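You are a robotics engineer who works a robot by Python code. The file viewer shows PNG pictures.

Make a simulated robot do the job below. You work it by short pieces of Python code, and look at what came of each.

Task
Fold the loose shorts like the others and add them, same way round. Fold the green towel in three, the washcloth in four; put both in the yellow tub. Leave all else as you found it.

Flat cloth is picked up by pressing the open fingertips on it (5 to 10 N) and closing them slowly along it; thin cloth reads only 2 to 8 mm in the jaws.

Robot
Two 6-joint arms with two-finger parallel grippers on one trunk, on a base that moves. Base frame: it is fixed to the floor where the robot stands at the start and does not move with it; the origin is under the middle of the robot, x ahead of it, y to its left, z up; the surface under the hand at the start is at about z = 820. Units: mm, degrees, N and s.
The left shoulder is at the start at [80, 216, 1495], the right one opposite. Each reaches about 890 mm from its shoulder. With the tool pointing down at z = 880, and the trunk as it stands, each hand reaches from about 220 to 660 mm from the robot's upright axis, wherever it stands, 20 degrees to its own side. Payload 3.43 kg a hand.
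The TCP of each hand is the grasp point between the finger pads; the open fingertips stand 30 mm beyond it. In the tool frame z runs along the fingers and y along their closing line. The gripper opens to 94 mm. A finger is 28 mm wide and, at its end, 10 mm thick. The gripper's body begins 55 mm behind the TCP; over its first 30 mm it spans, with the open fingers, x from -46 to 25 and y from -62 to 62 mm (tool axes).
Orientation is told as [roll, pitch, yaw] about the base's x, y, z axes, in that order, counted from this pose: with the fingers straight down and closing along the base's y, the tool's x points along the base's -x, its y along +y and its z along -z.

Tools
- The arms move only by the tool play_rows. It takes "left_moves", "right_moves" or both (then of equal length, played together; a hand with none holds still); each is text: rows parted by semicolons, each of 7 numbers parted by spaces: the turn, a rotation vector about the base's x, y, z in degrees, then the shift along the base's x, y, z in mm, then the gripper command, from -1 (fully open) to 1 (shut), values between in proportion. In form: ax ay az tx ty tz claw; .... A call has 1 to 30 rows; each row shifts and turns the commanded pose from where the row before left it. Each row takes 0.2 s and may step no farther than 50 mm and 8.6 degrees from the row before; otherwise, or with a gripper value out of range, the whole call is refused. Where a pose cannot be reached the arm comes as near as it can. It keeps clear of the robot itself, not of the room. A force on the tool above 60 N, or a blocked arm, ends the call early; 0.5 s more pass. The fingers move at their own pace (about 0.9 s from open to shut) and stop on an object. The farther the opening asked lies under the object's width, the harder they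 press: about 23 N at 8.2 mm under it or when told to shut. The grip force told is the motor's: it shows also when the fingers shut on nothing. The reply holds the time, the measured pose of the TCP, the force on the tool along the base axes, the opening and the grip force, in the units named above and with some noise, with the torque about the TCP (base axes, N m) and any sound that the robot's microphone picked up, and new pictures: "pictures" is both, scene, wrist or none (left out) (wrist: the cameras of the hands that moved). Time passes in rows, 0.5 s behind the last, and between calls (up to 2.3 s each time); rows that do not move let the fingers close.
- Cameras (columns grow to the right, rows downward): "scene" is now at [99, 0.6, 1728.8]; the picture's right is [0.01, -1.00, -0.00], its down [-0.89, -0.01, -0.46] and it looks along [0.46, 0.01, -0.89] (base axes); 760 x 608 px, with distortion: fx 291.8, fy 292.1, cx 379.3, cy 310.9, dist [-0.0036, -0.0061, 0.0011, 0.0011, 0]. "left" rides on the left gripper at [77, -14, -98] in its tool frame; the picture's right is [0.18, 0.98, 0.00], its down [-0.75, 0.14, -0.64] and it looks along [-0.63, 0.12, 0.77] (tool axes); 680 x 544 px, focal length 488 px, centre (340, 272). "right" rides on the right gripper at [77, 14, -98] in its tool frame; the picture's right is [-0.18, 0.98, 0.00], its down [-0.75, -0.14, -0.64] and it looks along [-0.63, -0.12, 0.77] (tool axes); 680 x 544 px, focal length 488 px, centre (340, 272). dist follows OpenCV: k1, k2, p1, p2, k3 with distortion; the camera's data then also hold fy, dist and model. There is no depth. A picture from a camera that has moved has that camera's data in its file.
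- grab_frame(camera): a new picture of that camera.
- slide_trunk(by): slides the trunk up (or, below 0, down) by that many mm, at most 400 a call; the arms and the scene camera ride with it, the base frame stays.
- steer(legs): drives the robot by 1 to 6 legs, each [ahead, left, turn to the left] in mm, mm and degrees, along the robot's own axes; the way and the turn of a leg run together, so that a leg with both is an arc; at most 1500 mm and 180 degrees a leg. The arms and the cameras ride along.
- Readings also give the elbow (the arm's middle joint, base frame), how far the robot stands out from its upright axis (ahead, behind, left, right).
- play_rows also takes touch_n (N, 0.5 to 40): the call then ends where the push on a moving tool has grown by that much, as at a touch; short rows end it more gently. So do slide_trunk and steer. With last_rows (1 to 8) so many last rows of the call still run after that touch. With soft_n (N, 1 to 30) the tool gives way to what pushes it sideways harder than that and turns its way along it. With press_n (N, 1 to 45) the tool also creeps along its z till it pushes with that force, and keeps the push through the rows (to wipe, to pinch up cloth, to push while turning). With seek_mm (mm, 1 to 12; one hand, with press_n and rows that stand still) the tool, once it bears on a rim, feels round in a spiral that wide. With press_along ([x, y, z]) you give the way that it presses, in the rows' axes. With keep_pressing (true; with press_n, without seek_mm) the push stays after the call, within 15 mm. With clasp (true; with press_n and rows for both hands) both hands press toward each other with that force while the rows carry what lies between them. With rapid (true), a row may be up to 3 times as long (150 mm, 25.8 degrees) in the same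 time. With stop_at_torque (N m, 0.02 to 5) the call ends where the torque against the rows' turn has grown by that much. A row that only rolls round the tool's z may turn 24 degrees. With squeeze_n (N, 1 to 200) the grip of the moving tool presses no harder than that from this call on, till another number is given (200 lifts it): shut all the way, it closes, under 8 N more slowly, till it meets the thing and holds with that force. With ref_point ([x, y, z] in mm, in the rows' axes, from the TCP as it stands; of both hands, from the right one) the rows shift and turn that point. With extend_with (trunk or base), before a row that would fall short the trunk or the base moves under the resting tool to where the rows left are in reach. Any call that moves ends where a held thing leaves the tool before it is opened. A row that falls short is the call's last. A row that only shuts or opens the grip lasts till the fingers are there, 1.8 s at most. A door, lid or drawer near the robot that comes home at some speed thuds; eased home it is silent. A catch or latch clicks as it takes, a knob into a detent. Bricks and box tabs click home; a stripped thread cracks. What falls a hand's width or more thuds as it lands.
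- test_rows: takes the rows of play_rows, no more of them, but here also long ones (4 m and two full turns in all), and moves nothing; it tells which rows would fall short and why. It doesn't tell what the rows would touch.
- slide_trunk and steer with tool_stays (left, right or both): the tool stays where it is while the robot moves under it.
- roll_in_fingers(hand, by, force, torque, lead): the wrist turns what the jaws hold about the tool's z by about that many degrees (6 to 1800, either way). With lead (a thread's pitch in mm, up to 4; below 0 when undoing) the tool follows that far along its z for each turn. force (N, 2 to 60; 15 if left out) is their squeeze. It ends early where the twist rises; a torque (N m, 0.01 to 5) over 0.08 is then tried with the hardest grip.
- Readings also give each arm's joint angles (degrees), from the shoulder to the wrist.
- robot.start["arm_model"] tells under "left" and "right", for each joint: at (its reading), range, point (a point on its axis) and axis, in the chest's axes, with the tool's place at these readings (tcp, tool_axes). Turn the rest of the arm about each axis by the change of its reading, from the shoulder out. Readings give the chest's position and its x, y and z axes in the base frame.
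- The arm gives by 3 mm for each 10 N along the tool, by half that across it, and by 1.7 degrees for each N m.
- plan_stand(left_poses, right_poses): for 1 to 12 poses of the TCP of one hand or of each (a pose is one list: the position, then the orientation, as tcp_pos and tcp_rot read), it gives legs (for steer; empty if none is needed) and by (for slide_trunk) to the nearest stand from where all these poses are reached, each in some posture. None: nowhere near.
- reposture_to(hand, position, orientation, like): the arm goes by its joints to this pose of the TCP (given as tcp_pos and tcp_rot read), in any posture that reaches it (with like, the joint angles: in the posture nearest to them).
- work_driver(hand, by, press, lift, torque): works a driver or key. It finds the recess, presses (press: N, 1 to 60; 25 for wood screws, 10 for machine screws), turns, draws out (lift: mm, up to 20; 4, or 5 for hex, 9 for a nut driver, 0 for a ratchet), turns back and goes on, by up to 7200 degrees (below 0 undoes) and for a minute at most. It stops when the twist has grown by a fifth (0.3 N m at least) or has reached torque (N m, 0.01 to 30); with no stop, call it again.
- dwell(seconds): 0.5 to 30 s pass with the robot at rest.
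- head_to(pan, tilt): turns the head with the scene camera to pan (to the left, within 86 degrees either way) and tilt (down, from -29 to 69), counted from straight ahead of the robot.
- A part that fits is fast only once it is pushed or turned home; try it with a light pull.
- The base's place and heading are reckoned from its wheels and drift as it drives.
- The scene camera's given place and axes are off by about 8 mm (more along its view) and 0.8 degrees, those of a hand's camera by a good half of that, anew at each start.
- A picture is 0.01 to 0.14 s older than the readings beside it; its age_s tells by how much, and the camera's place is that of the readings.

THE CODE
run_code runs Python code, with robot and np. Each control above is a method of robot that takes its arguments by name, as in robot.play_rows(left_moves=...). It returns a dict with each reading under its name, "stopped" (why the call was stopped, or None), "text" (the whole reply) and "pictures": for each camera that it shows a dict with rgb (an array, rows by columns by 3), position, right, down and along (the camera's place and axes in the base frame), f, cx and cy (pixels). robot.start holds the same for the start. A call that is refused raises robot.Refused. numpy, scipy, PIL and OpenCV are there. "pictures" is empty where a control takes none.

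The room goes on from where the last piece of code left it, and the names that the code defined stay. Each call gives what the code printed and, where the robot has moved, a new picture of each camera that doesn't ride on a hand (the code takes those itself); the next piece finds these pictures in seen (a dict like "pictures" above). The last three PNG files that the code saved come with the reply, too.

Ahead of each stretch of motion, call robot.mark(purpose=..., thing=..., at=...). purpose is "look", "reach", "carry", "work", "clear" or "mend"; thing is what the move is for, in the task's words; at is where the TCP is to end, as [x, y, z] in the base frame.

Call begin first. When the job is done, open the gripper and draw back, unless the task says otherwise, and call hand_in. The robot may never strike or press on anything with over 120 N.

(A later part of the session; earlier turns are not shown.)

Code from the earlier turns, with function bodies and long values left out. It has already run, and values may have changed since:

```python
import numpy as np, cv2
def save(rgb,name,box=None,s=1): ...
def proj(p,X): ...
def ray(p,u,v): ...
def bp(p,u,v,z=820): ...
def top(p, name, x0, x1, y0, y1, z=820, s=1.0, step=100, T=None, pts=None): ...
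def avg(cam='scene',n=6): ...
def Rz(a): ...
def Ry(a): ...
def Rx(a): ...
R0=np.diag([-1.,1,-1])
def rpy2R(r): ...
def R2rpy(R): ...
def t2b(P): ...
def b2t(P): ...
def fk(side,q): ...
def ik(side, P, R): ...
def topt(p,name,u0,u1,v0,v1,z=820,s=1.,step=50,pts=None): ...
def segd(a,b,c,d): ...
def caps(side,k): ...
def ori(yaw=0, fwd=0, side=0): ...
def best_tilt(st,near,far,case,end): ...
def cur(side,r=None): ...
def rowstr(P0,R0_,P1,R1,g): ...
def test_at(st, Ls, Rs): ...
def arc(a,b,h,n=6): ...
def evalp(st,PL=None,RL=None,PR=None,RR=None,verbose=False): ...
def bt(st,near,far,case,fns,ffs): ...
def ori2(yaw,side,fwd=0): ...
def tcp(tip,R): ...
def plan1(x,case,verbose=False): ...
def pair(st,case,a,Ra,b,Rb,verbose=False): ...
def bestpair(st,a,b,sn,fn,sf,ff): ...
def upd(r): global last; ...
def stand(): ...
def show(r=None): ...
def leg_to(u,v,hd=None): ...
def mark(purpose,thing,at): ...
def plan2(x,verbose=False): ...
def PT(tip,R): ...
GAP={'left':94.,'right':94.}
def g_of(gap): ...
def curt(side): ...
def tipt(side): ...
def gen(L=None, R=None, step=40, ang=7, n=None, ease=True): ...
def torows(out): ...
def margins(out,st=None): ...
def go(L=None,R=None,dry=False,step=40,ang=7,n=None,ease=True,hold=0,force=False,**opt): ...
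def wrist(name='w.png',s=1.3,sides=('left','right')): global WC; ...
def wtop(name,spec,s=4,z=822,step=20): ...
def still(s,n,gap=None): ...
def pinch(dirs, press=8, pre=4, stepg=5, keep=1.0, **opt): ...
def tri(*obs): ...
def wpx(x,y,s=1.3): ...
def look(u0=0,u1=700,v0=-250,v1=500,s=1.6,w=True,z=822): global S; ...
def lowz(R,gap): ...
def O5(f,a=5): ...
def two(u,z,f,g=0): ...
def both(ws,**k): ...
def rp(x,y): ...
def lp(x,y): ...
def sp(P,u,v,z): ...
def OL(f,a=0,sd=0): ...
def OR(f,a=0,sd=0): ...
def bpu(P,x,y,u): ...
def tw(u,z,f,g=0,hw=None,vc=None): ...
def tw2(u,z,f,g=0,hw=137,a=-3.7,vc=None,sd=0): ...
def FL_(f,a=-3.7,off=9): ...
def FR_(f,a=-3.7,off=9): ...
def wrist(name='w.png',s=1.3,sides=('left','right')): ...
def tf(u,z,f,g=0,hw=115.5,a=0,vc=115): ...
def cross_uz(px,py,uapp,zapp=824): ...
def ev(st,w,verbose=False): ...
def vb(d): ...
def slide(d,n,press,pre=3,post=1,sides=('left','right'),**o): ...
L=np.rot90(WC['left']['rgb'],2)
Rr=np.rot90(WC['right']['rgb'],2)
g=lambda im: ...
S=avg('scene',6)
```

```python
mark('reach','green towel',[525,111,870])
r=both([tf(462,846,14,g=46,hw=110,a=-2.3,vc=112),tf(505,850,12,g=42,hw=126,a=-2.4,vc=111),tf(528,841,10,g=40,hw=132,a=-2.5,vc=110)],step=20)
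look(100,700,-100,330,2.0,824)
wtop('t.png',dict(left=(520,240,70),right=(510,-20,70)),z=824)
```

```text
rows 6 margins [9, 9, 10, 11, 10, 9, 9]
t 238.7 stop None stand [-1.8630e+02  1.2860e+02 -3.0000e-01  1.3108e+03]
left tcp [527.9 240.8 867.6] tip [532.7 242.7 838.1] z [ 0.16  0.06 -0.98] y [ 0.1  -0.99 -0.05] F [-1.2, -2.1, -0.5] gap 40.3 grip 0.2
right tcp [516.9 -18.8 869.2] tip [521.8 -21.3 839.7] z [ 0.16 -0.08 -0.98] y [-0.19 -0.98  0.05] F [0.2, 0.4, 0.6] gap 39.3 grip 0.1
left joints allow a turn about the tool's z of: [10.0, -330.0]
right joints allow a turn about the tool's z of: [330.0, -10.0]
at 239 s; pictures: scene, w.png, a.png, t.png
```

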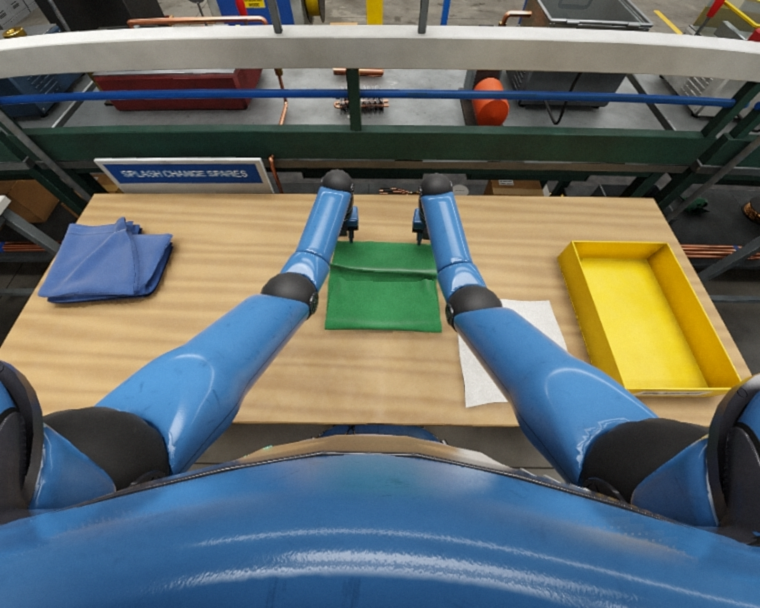

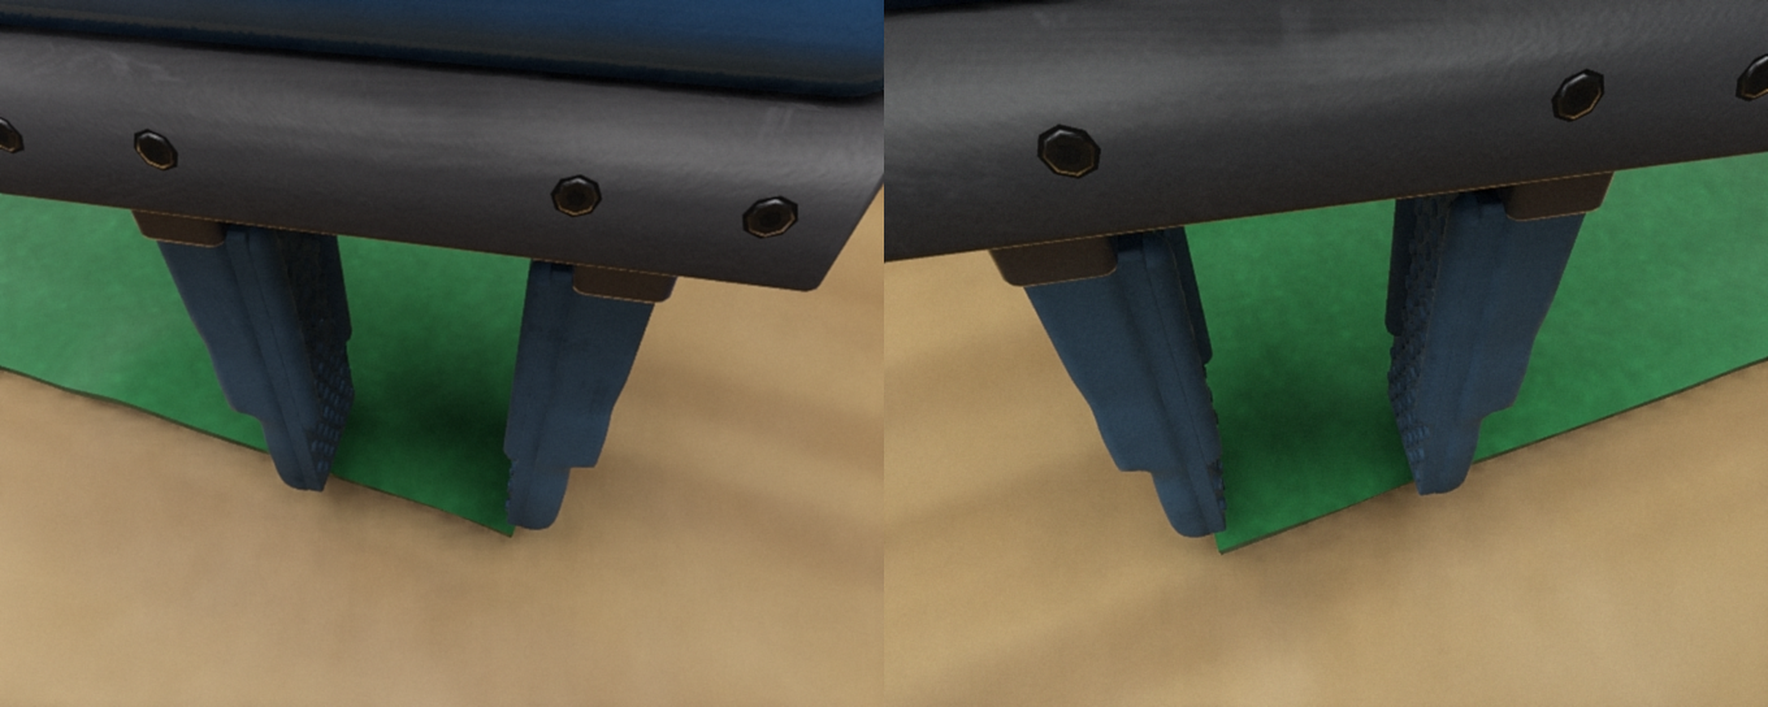

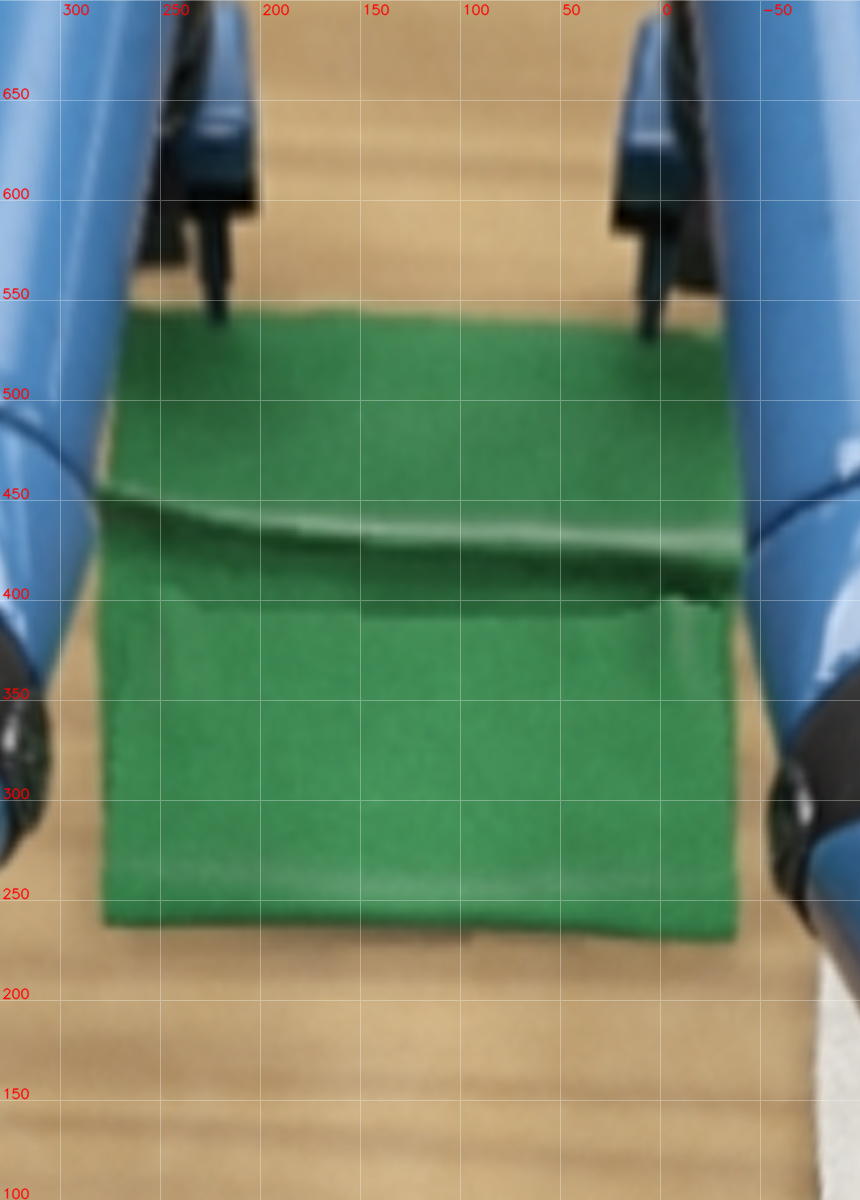

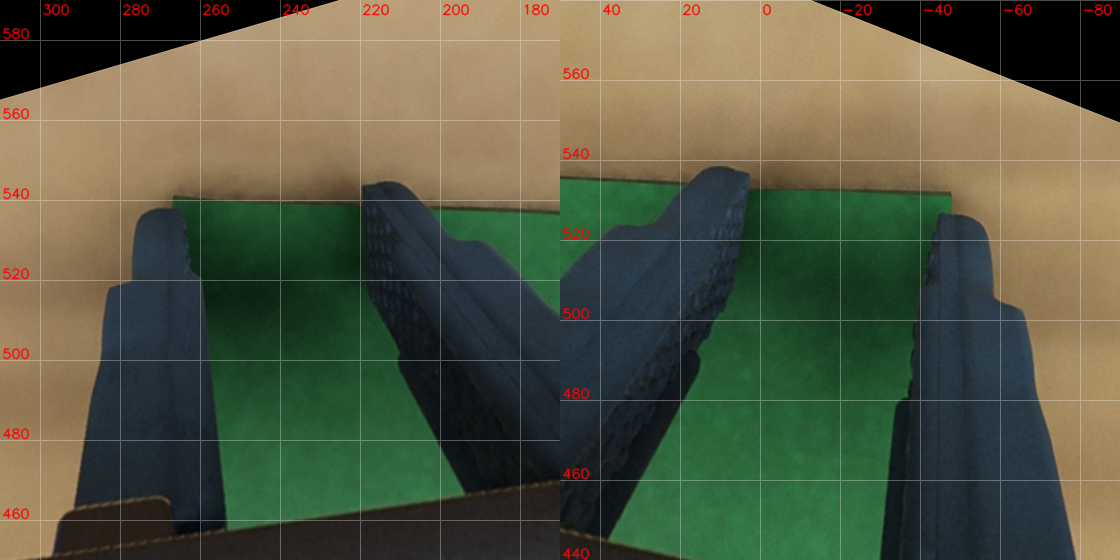

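```python
def GL(f,a=0,f0=10,off=8): return Rz(a)@Ry(-f+f0)@Rz(off)@Ry(-f0)@Rz(-180)@R0
def GR(f,a=0,f0=10,off=8): return Rz(a)@Ry(-f+f0)@Rz(-off)@Ry(-f0)@Rz(180)@R0
def tg(u,z,f,g=0,hw=112,a=-1.6,vc=110):
    d=np.array([-np.sin(np.radians(a)),np.cos(np.radians(a)),0])*hw; c=np.array([u,vc,z])
    return (c+d,GL(f,a),g),(c-d,GR(f,a),g)
mark('reach','green towel',[523,110,857])
r=both([tg(528,830,10,g=40,hw=129,vc=109.5)],step=10)
mark('work','green towel',[523,110,856])
r=pinch(dict(left=1,right=-1),press=7,pre=3,press_along=[0,0,-1])
wrist()
```

```text
rows 2 margins [9, 9, 9]
t 239.5 stop None stand [-1.8630e+02  1.2860e+02 -3.0000e-01  1.3108e+03]
left tcp [527.8 237.7 859.8] tip [533.1 238.5 830.3] z [ 0.18  0.03 -0.98] y [ 0.11 -0.99 -0.01] F [-0.2, -2.5, -0.9] gap 40.3 grip 0.1
right tcp [519.6 -19.2 858.9] tip [524.7 -19.9 829.3] z [ 0.17 -0.03 -0.99] y [-0.17 -0.99 -0.  ] F [-0.1, 0.1, 1.7] gap 39.3 grip 0.1
left joints allow a turn about the tool's z of: [10.0, -330.0]
right joints allow a turn about the tool's z of: [330.0, -10.0]
t 242.3 stop None stand [-1.8630e+02  1.2860e+02 -3.0000e-01  1.3107e+03]
left tcp [529.1 220.7 855.4] tip [534.4 221.3 825.9] z [ 0.18  0.02 -0.98] y [ 0.11 -0.99 -0.  ] F [-0.3, 1.0, 5.5] gap 4.4 grip 23.4
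right tcp [521.9  -2.7 855.9] tip [527.2  -3.6 826.4] z [ 0.17 -0.03 -0.98] y [-0.17 -0.99 -0.  ] F [2.2, -1.6, 6.8] gap 4.4 grip 22.9
left joints allow a turn about the tool's z of: [10.0, -330.0]
right joints allow a turn about the tool's z of: [330.0, -10.0]
at 242 s; pictures: scene, w.png
```

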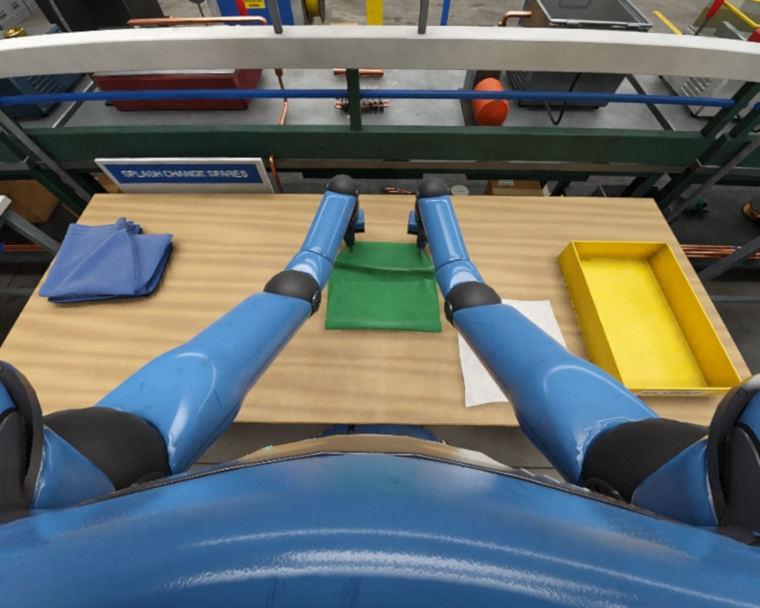

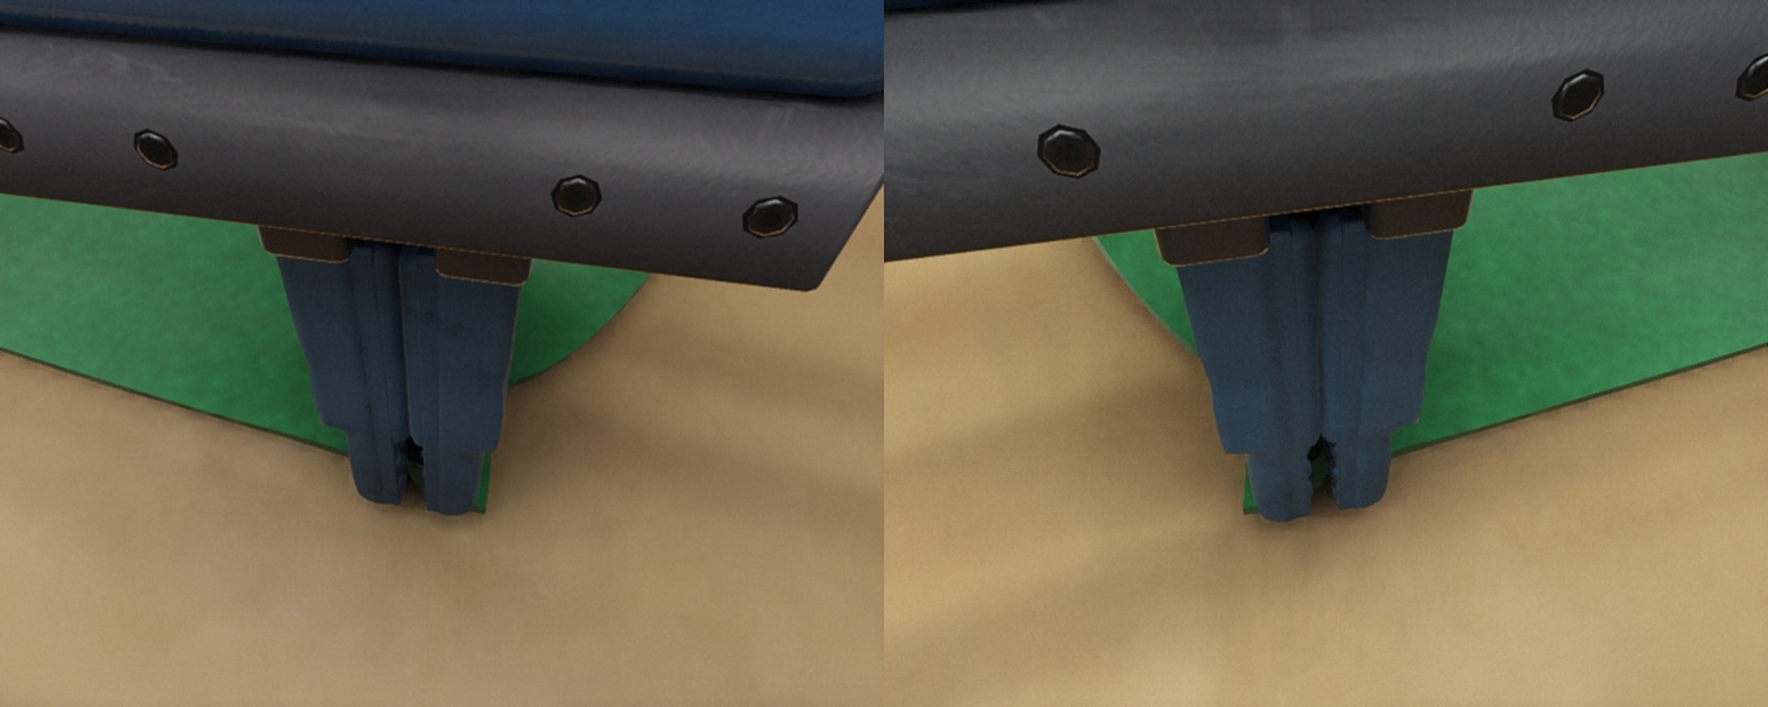

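```python
mark('work','green towel',[283,117,884])
k=dict(hw=112.4,a=-1.8)
r=both([tg(536,838,12,vc=109,**k),tg(565,856,18,vc=108,**k),tg(586,874,23,vc=107,**k),tg(560,915,28,vc=108,**k),tg(500,962,36,vc=111,**k),tg(425,985,47,vc=114,**k),tg(360,928,58,vc=116,**k),tg(310,872,64,vc=118,**k)],step=24)
look(100,700,-100,330,2.0,824)
```

```text
rows 22 margins [10, 10, 10, 11, 11, 11, 11, 10, 10, 10, 11, 11, 11, 11, 11, 11, 11, 11, 11, 11, 11, 11, 11]
t 247.0 stop None stand [-1.8630e+02  1.2860e+02 -3.0000e-01  1.3108e+03]
left tcp [285.8 230.4 880.8] tip [312.7 230.2 867.7] z [ 0.9  -0.01 -0.44] y [ 0.05 -0.99  0.11] F [0.6, -0.9, 1.3] gap 4.2 grip 22.7
right tcp [279.3   7.8 881.3] tip [306.2   6.2 868. ] z [ 0.9  -0.05 -0.44] y [-0.11 -0.99 -0.11] F [0.4, 0.7, -0.7] gap 4.4 grip 23.4
left joints allow a turn about the tool's z of: [40.0, -300.0]
right joints allow a turn about the tool's z of: [300.0, -40.0]
at 247 s; pictures: scene, w.png, a.png
```

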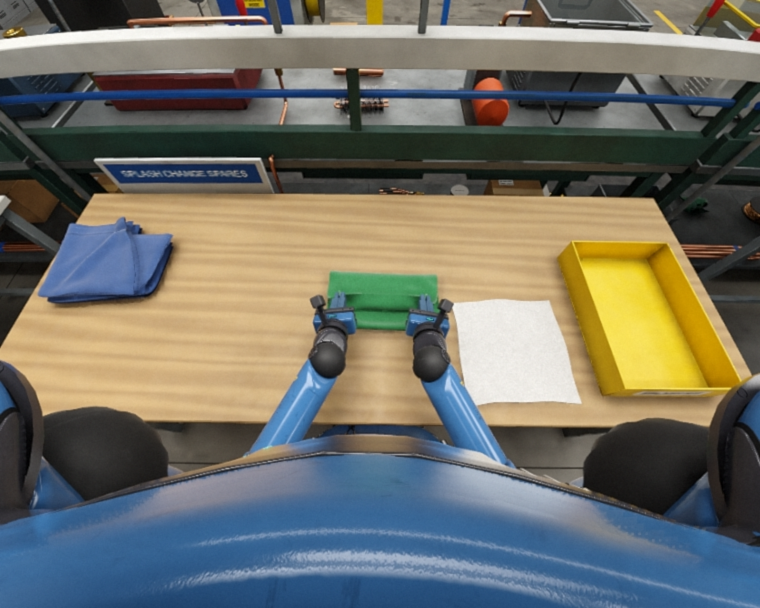

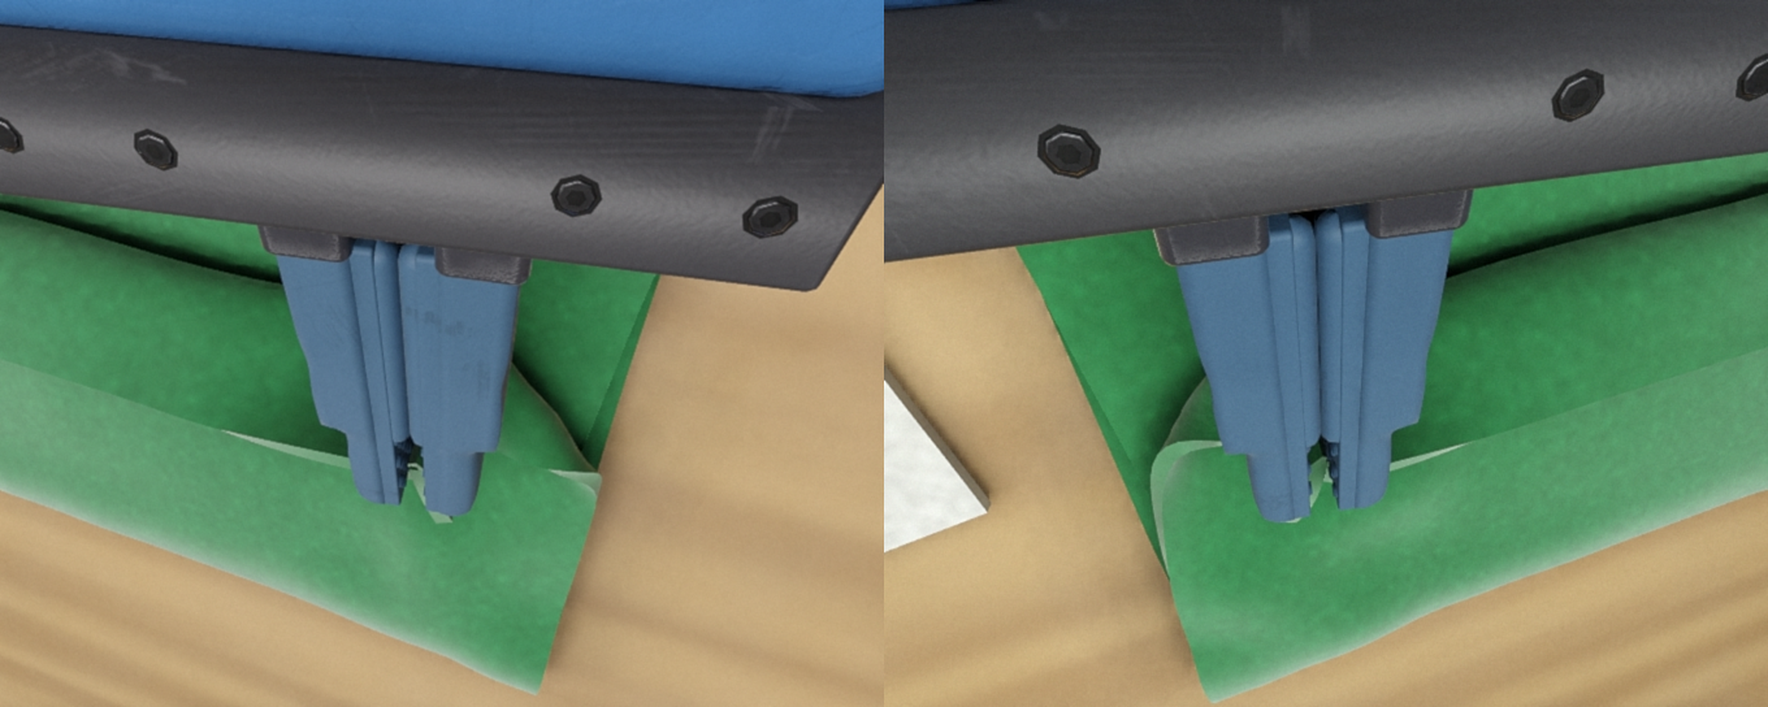

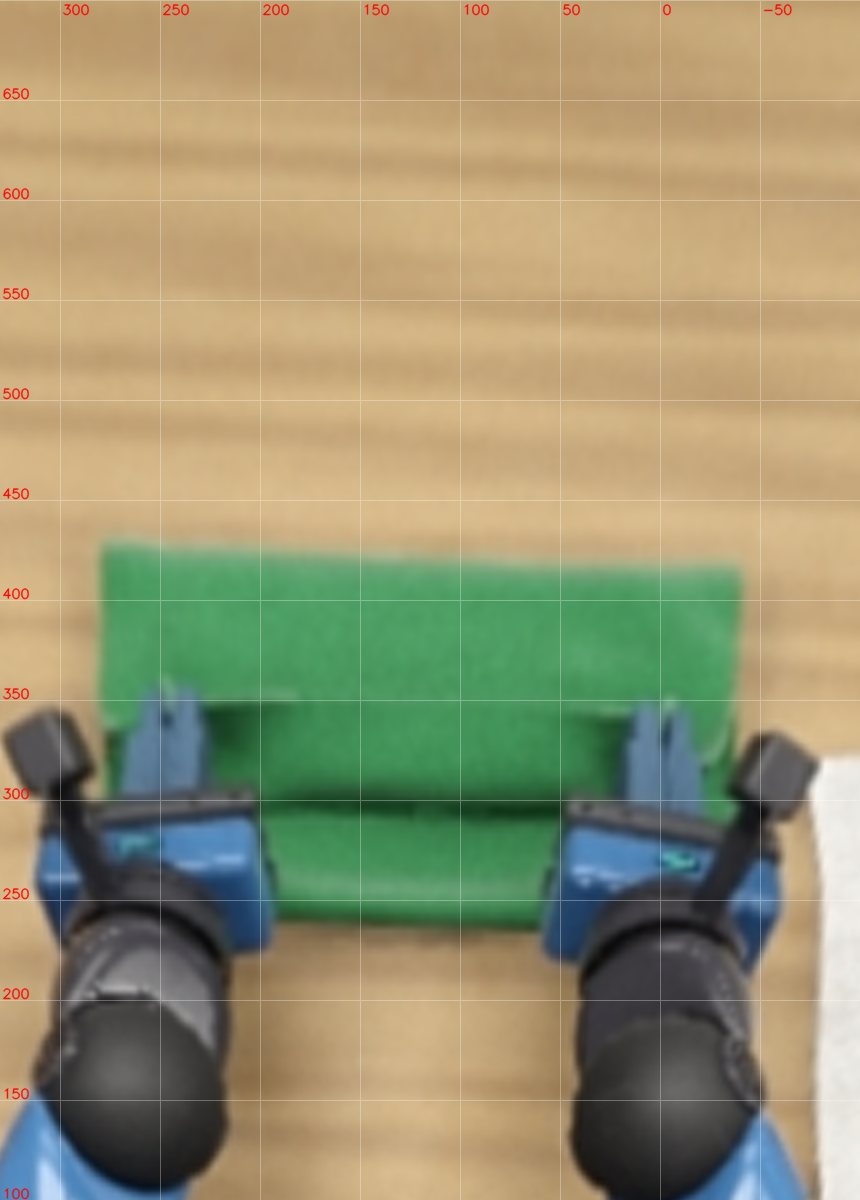

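```python
for px,z in [((540,693),838),((0,490),838),((1213,702),838),((1767,490),838),((150,250),845),((1600,235),845)]: print(px,b2t(bp(*wpx(*px),z)).round())
st=stand()
for f,z,u in ((75,882,296),(82,888,290),(90,892,286),(100,900,280)):
    print(f,round(ev(st,tg(u,z,f,vc=118,**k),True),1))
```

```text
(540, 693) [410. 272. 838.]
(0, 490) [399.  60. 838.]
(1213, 702) [407. -40. 838.]
(1767, 490) [410. 181. 838.]
(150, 250) [287. 141. 845.]
(1600, 235) [284. 102. 845.]
left [ -32.  -23.    0.  116.  -59.  -36. -110.] 30.8 elbow [-197.  402.  963.] D 424 torso 47
right [ -32.  -24.    0.  117.  -62.  -39. -107.] 30.1 elbow [-206. -148.  965.] D 420 torso 47
clear 68
75 11.4
left [-34. -24.   0. 113. -78. -34. -92.] 34.0 elbow [-202.  409.  966.] D 438 torso 48
right [-34. -26.   0. 114. -79. -37. -90.] 33.3 elbow [-210. -155.  968.] D 435 torso 48
clear 68
82 11.4
left [-35. -24.   0. 108. -99. -35. -71.] 39.2 elbow [-201.  410.  966.] D 462 torso 48
right [-35. -25.   0. 108. -99. -38. -71.] 38.6 elbow [-209. -156.  968.] D 459 torso 48
clear 68
90 11.4
left [ -35.  -23.    0.  101. -121.  -41.  -50.] 42.7 elbow [-194.  407.  963.] D 491 torso 48
right [ -35.  -24.    0.  102. -119.  -44.  -52.] 41.7 elbow [-203. -153.  965.] D 488 torso 48
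clear 68
100 11.4
at 247 s; pictures: none, as the robot has not moved
```

```python
mark('work','green towel',[256,118,891])
r=both([tg(298,882,77,vc=118,**k),tg(286,891,90,vc=118,**k)],step=15,ang=6)
look(100,500,-100,330,2.4,824)
```

```text
rows 6 margins [11, 11, 11, 11, 11, 11, 11]
t 248.8 stop None stand [-1.8630e+02  1.2860e+02 -3.0000e-01  1.3108e+03]
left tcp [260.7 230.6 890.7] tip [290.7 230.5 890.5] z [ 1.   -0.   -0.01] y [-0.   -0.99  0.13] F [-1.6, -1.9, -0.1] gap 4.2 grip 22.9
right tcp [253.3   7.6 890.4] tip [283.3   5.9 890.3] z [ 1.   -0.06 -0.  ] y [-0.06 -0.99 -0.13] F [0.5, 1.5, -2.9] gap 4.4 grip 23.3
left joints allow a turn about the tool's z of: [100.0, -240.0]
right joints allow a turn about the tool's z of: [240.0, -100.0]
at 249 s; pictures: scene, w.png, a.png
```

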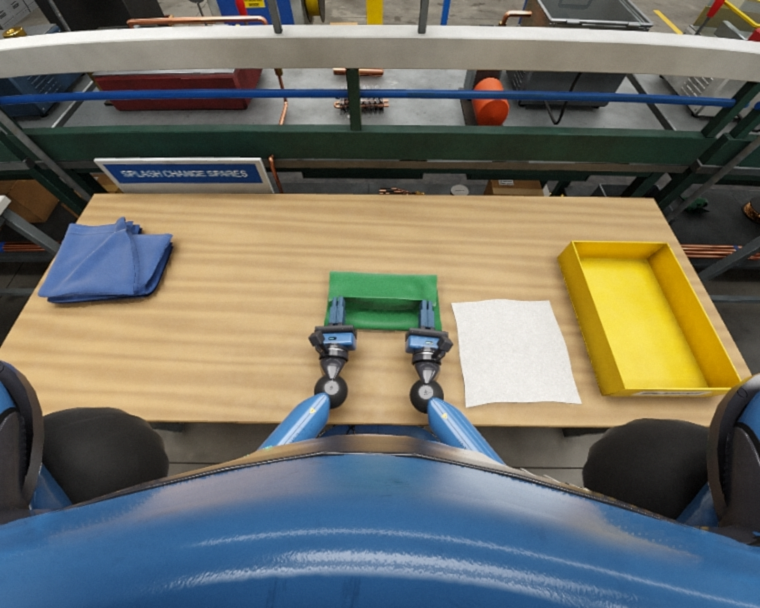

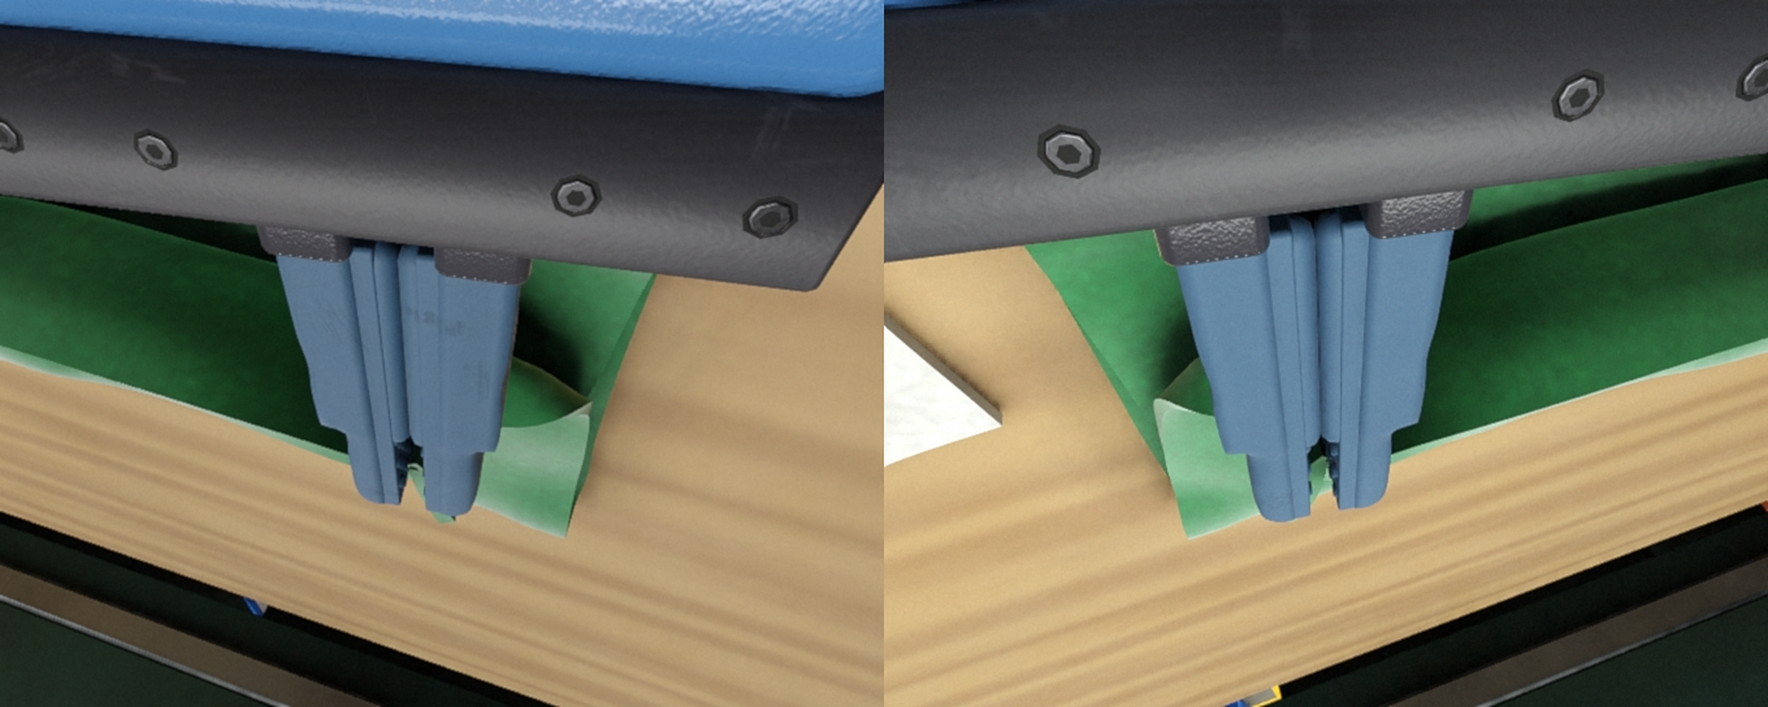

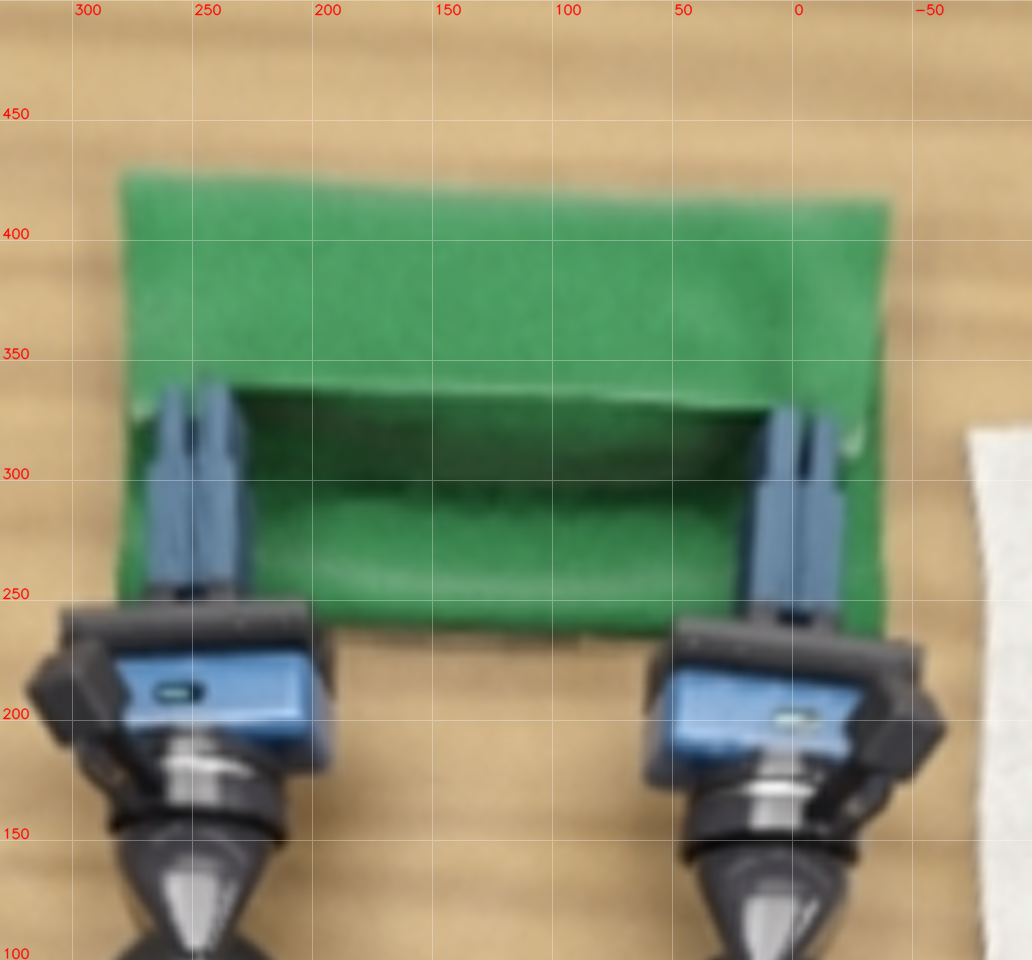

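```python
mark('clear','green towel',[175,119,925])
r=both([tg(285,891,90,g=16,vc=118,hw=116,a=-1.8),tg(282,891,90,g=32,vc=118,hw=124,a=-1.8),tg(270,891,90,g=38,vc=118,hw=127,a=-1.8)],n=5,ease=False)
r=both([tg(235,893,88,g=40,vc=119,hw=128,a=-1.8),tg(205,915,78,g=44,vc=119,hw=130,a=-1.8)],step=20)
look(100,500,-100,330,2.4,824)
```

```text
rows 5 margins [11, 12, 13, 15, 16, 16]
t 250.5 stop None stand [-1.8630e+02  1.2860e+02 -3.0000e-01  1.3108e+03]
left tcp [243.3 245.3 891. ] tip [273.3 245.  890.9] z [ 1.   -0.01 -0.  ] y [-0.01 -0.99  0.14] F [-0.3, -1.5, 1.0] gap 37.6 grip 0.0
right tcp [236.   -7.3 891.8] tip [265.9  -9.  891.8] z [ 1.   -0.06  0.  ] y [-0.06 -0.99 -0.14] F [-0.9, 0.7, -2.1] gap 37.8 grip 0.0
left joints allow a turn about the tool's z of: [100.0, -240.0]
right joints allow a turn about the tool's z of: [240.0, -100.0]
rows 5 margins [16, 16, 17, 17, 16, 15]
t 252.1 stop None stand [-1.8630e+02  1.2860e+02 -3.0000e-01  1.3107e+03]
left tcp [179.2 248.2 921. ] tip [208.5 248.1 914.7] z [ 0.98 -0.   -0.21] y [ 0.02 -0.99  0.13] F [-0.3, -2.2, -0.2] gap 43.7 grip 0.1
right tcp [170.8  -8.8 920.5] tip [200.1 -10.4 914.2] z [ 0.98 -0.05 -0.21] y [-0.08 -0.99 -0.13] F [-0.5, 0.0, -0.9] gap 42.4 grip 0.0
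left joints allow a turn about the tool's z of: [80.0, -260.0]
right joints allow a turn about the tool's z of: [260.0, -80.0]
at 252 s; pictures: scene, w.png, a.png
```

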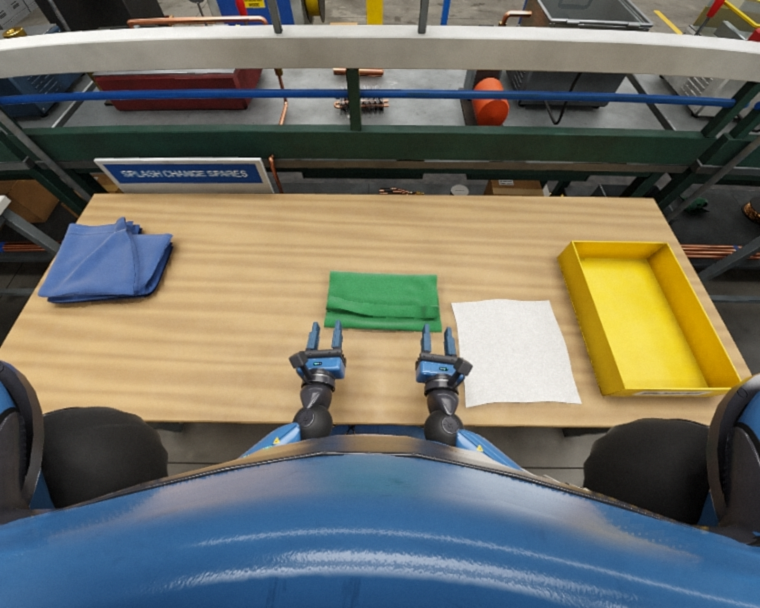

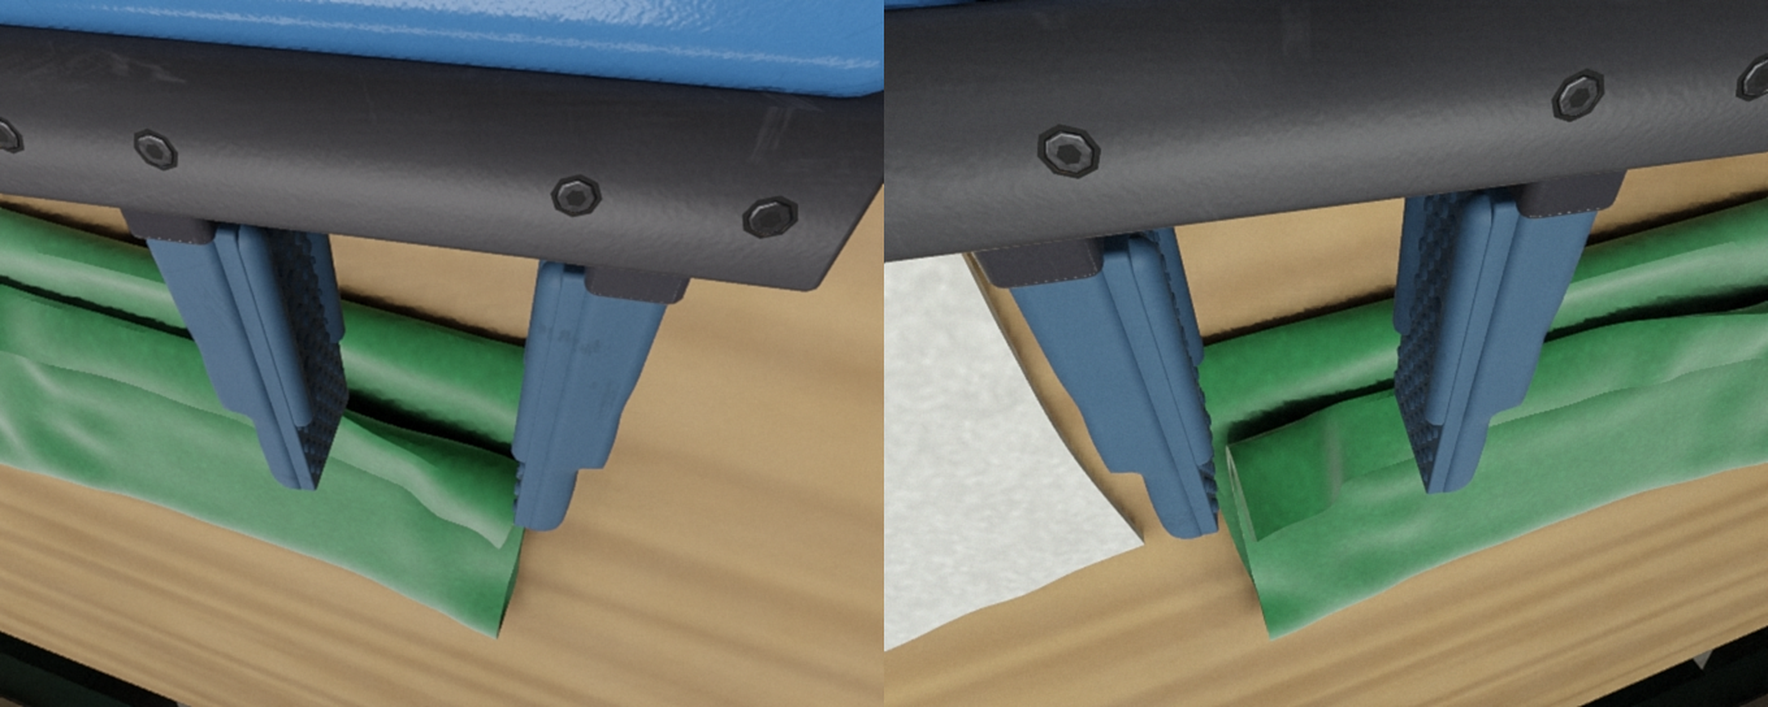

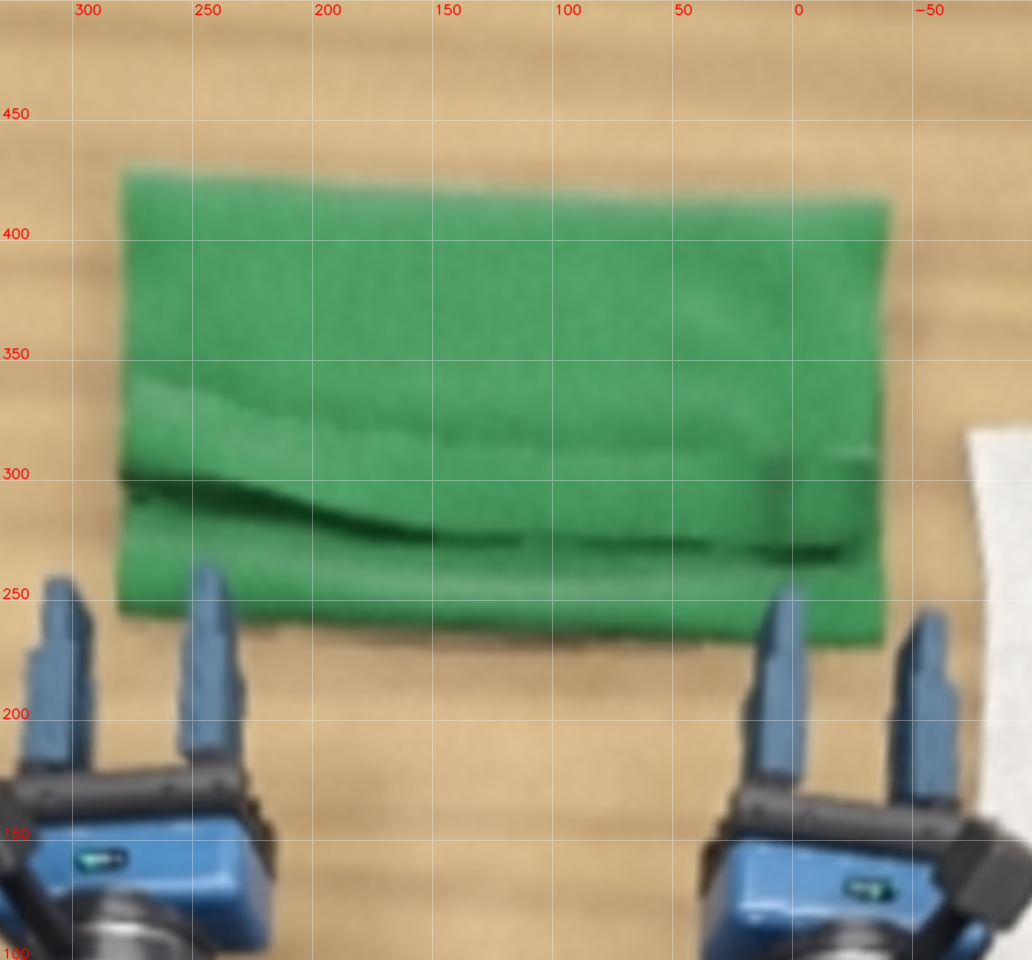

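```python
st0=stand()
for zs in (1310,1350,1390,1430,1470):
    st=[st0[0],st0[1],st0[2],zs]
    print(zs,[round(ev(st,w)) for w in (tg(340,860,10,hw=100,vc=118),tg(330,836,10,hw=100,vc=118),tg(330,836,0,hw=100,vc=118),tg(330,836,-15,hw=100,vc=118),tg(270,845,10,hw=100,vc=118),tg(215,855,15,hw=100,vc=118),tg(215,855,30,hw=100,vc=118))],
      [round(ev(st,w)) for w in (tw2(320,836,0,hw=100,vc=118),tw2(320,836,-20,hw=100,vc=118),tw2(320,836,-35,hw=110,vc=118),tw2(320,836,-45,hw=110,vc=118))])
C=b2t(S['position'])
for px,ua in [((499,547),343),((345,450),330),((200,402),318),((1257,541),311),((1400,465),311),((1620,378),313)]: print(px,cross_uz(*px,ua-4))
```

```text
1310 [5, 7, 1, -8, 4, 6, 7] [0, -10, -14, -11]
1350 [7, 7, 7, -1, 7, 7, 7] [7, -4, -6, -11]
1390 [7, 7, 7, 6, 7, 7, 7] [14, 3, -1, -21]
1430 [7, 7, 7, 7, 7, 7, 7] [18, 11, -12, -32]
1470 [7, 7, 7, 7, 7, 7, 7] [18, 6, -24, -44]
(499, 547) [323.8 263.5 849.9]
(345, 450) [329.  179.5 818.7]
(200, 402) [310.3 110.9 830.7]
(1257, 541) [279.8 -28.6 874. ]
(1400, 465) [290.7  34.  854. ]
(1620, 378) [300.5 149.5 839.5]
at 252 s; pictures: none, as the robot has not moved
```

```python
mark('mend','green towel',[335,118,893])
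r=both([tg(275,905,45,g=65,hw=115,vc=118,a=-2),tg(325,885,18,g=78,hw=102,vc=118,a=-2.5),tg(342,864,10,g=80,hw=100,vc=118,a=-3)],step=20,ang=8)
look(100,500,-100,330,2.4,824)
wtop('t.png',dict(left=(320,215,90),right=(310,20,90)),z=836)
```

```text
rows 11 margins [15, 16, 14, 12, 12, 12, 11, 10, 8, 6, 5, 4]
t 254.9 stop None stand [-1.8630e+02  1.2860e+02 -3.0000e-01  1.3108e+03]
left tcp [342.5 218.1 894.5] tip [347.6 218.5 864.9] z [ 0.17  0.01 -0.99] y [ 0.09 -1.   -0.  ] F [-1.8, -0.8, -1.4] gap 79.0 grip 0.1
right tcp [332.2  18.4 893.7] tip [337.4  17.3 864.2] z [ 0.17 -0.03 -0.98] y [-0.19 -0.98  0.  ] F [0.7, 1.0, 0.8] gap 78.3 grip 0.1
left joints allow a turn about the tool's z of: [10.0, -330.0]
right joints allow a turn about the tool's z of: [320.0, -10.0]
at 255 s; pictures: scene, w.png, a.png, t.png
```

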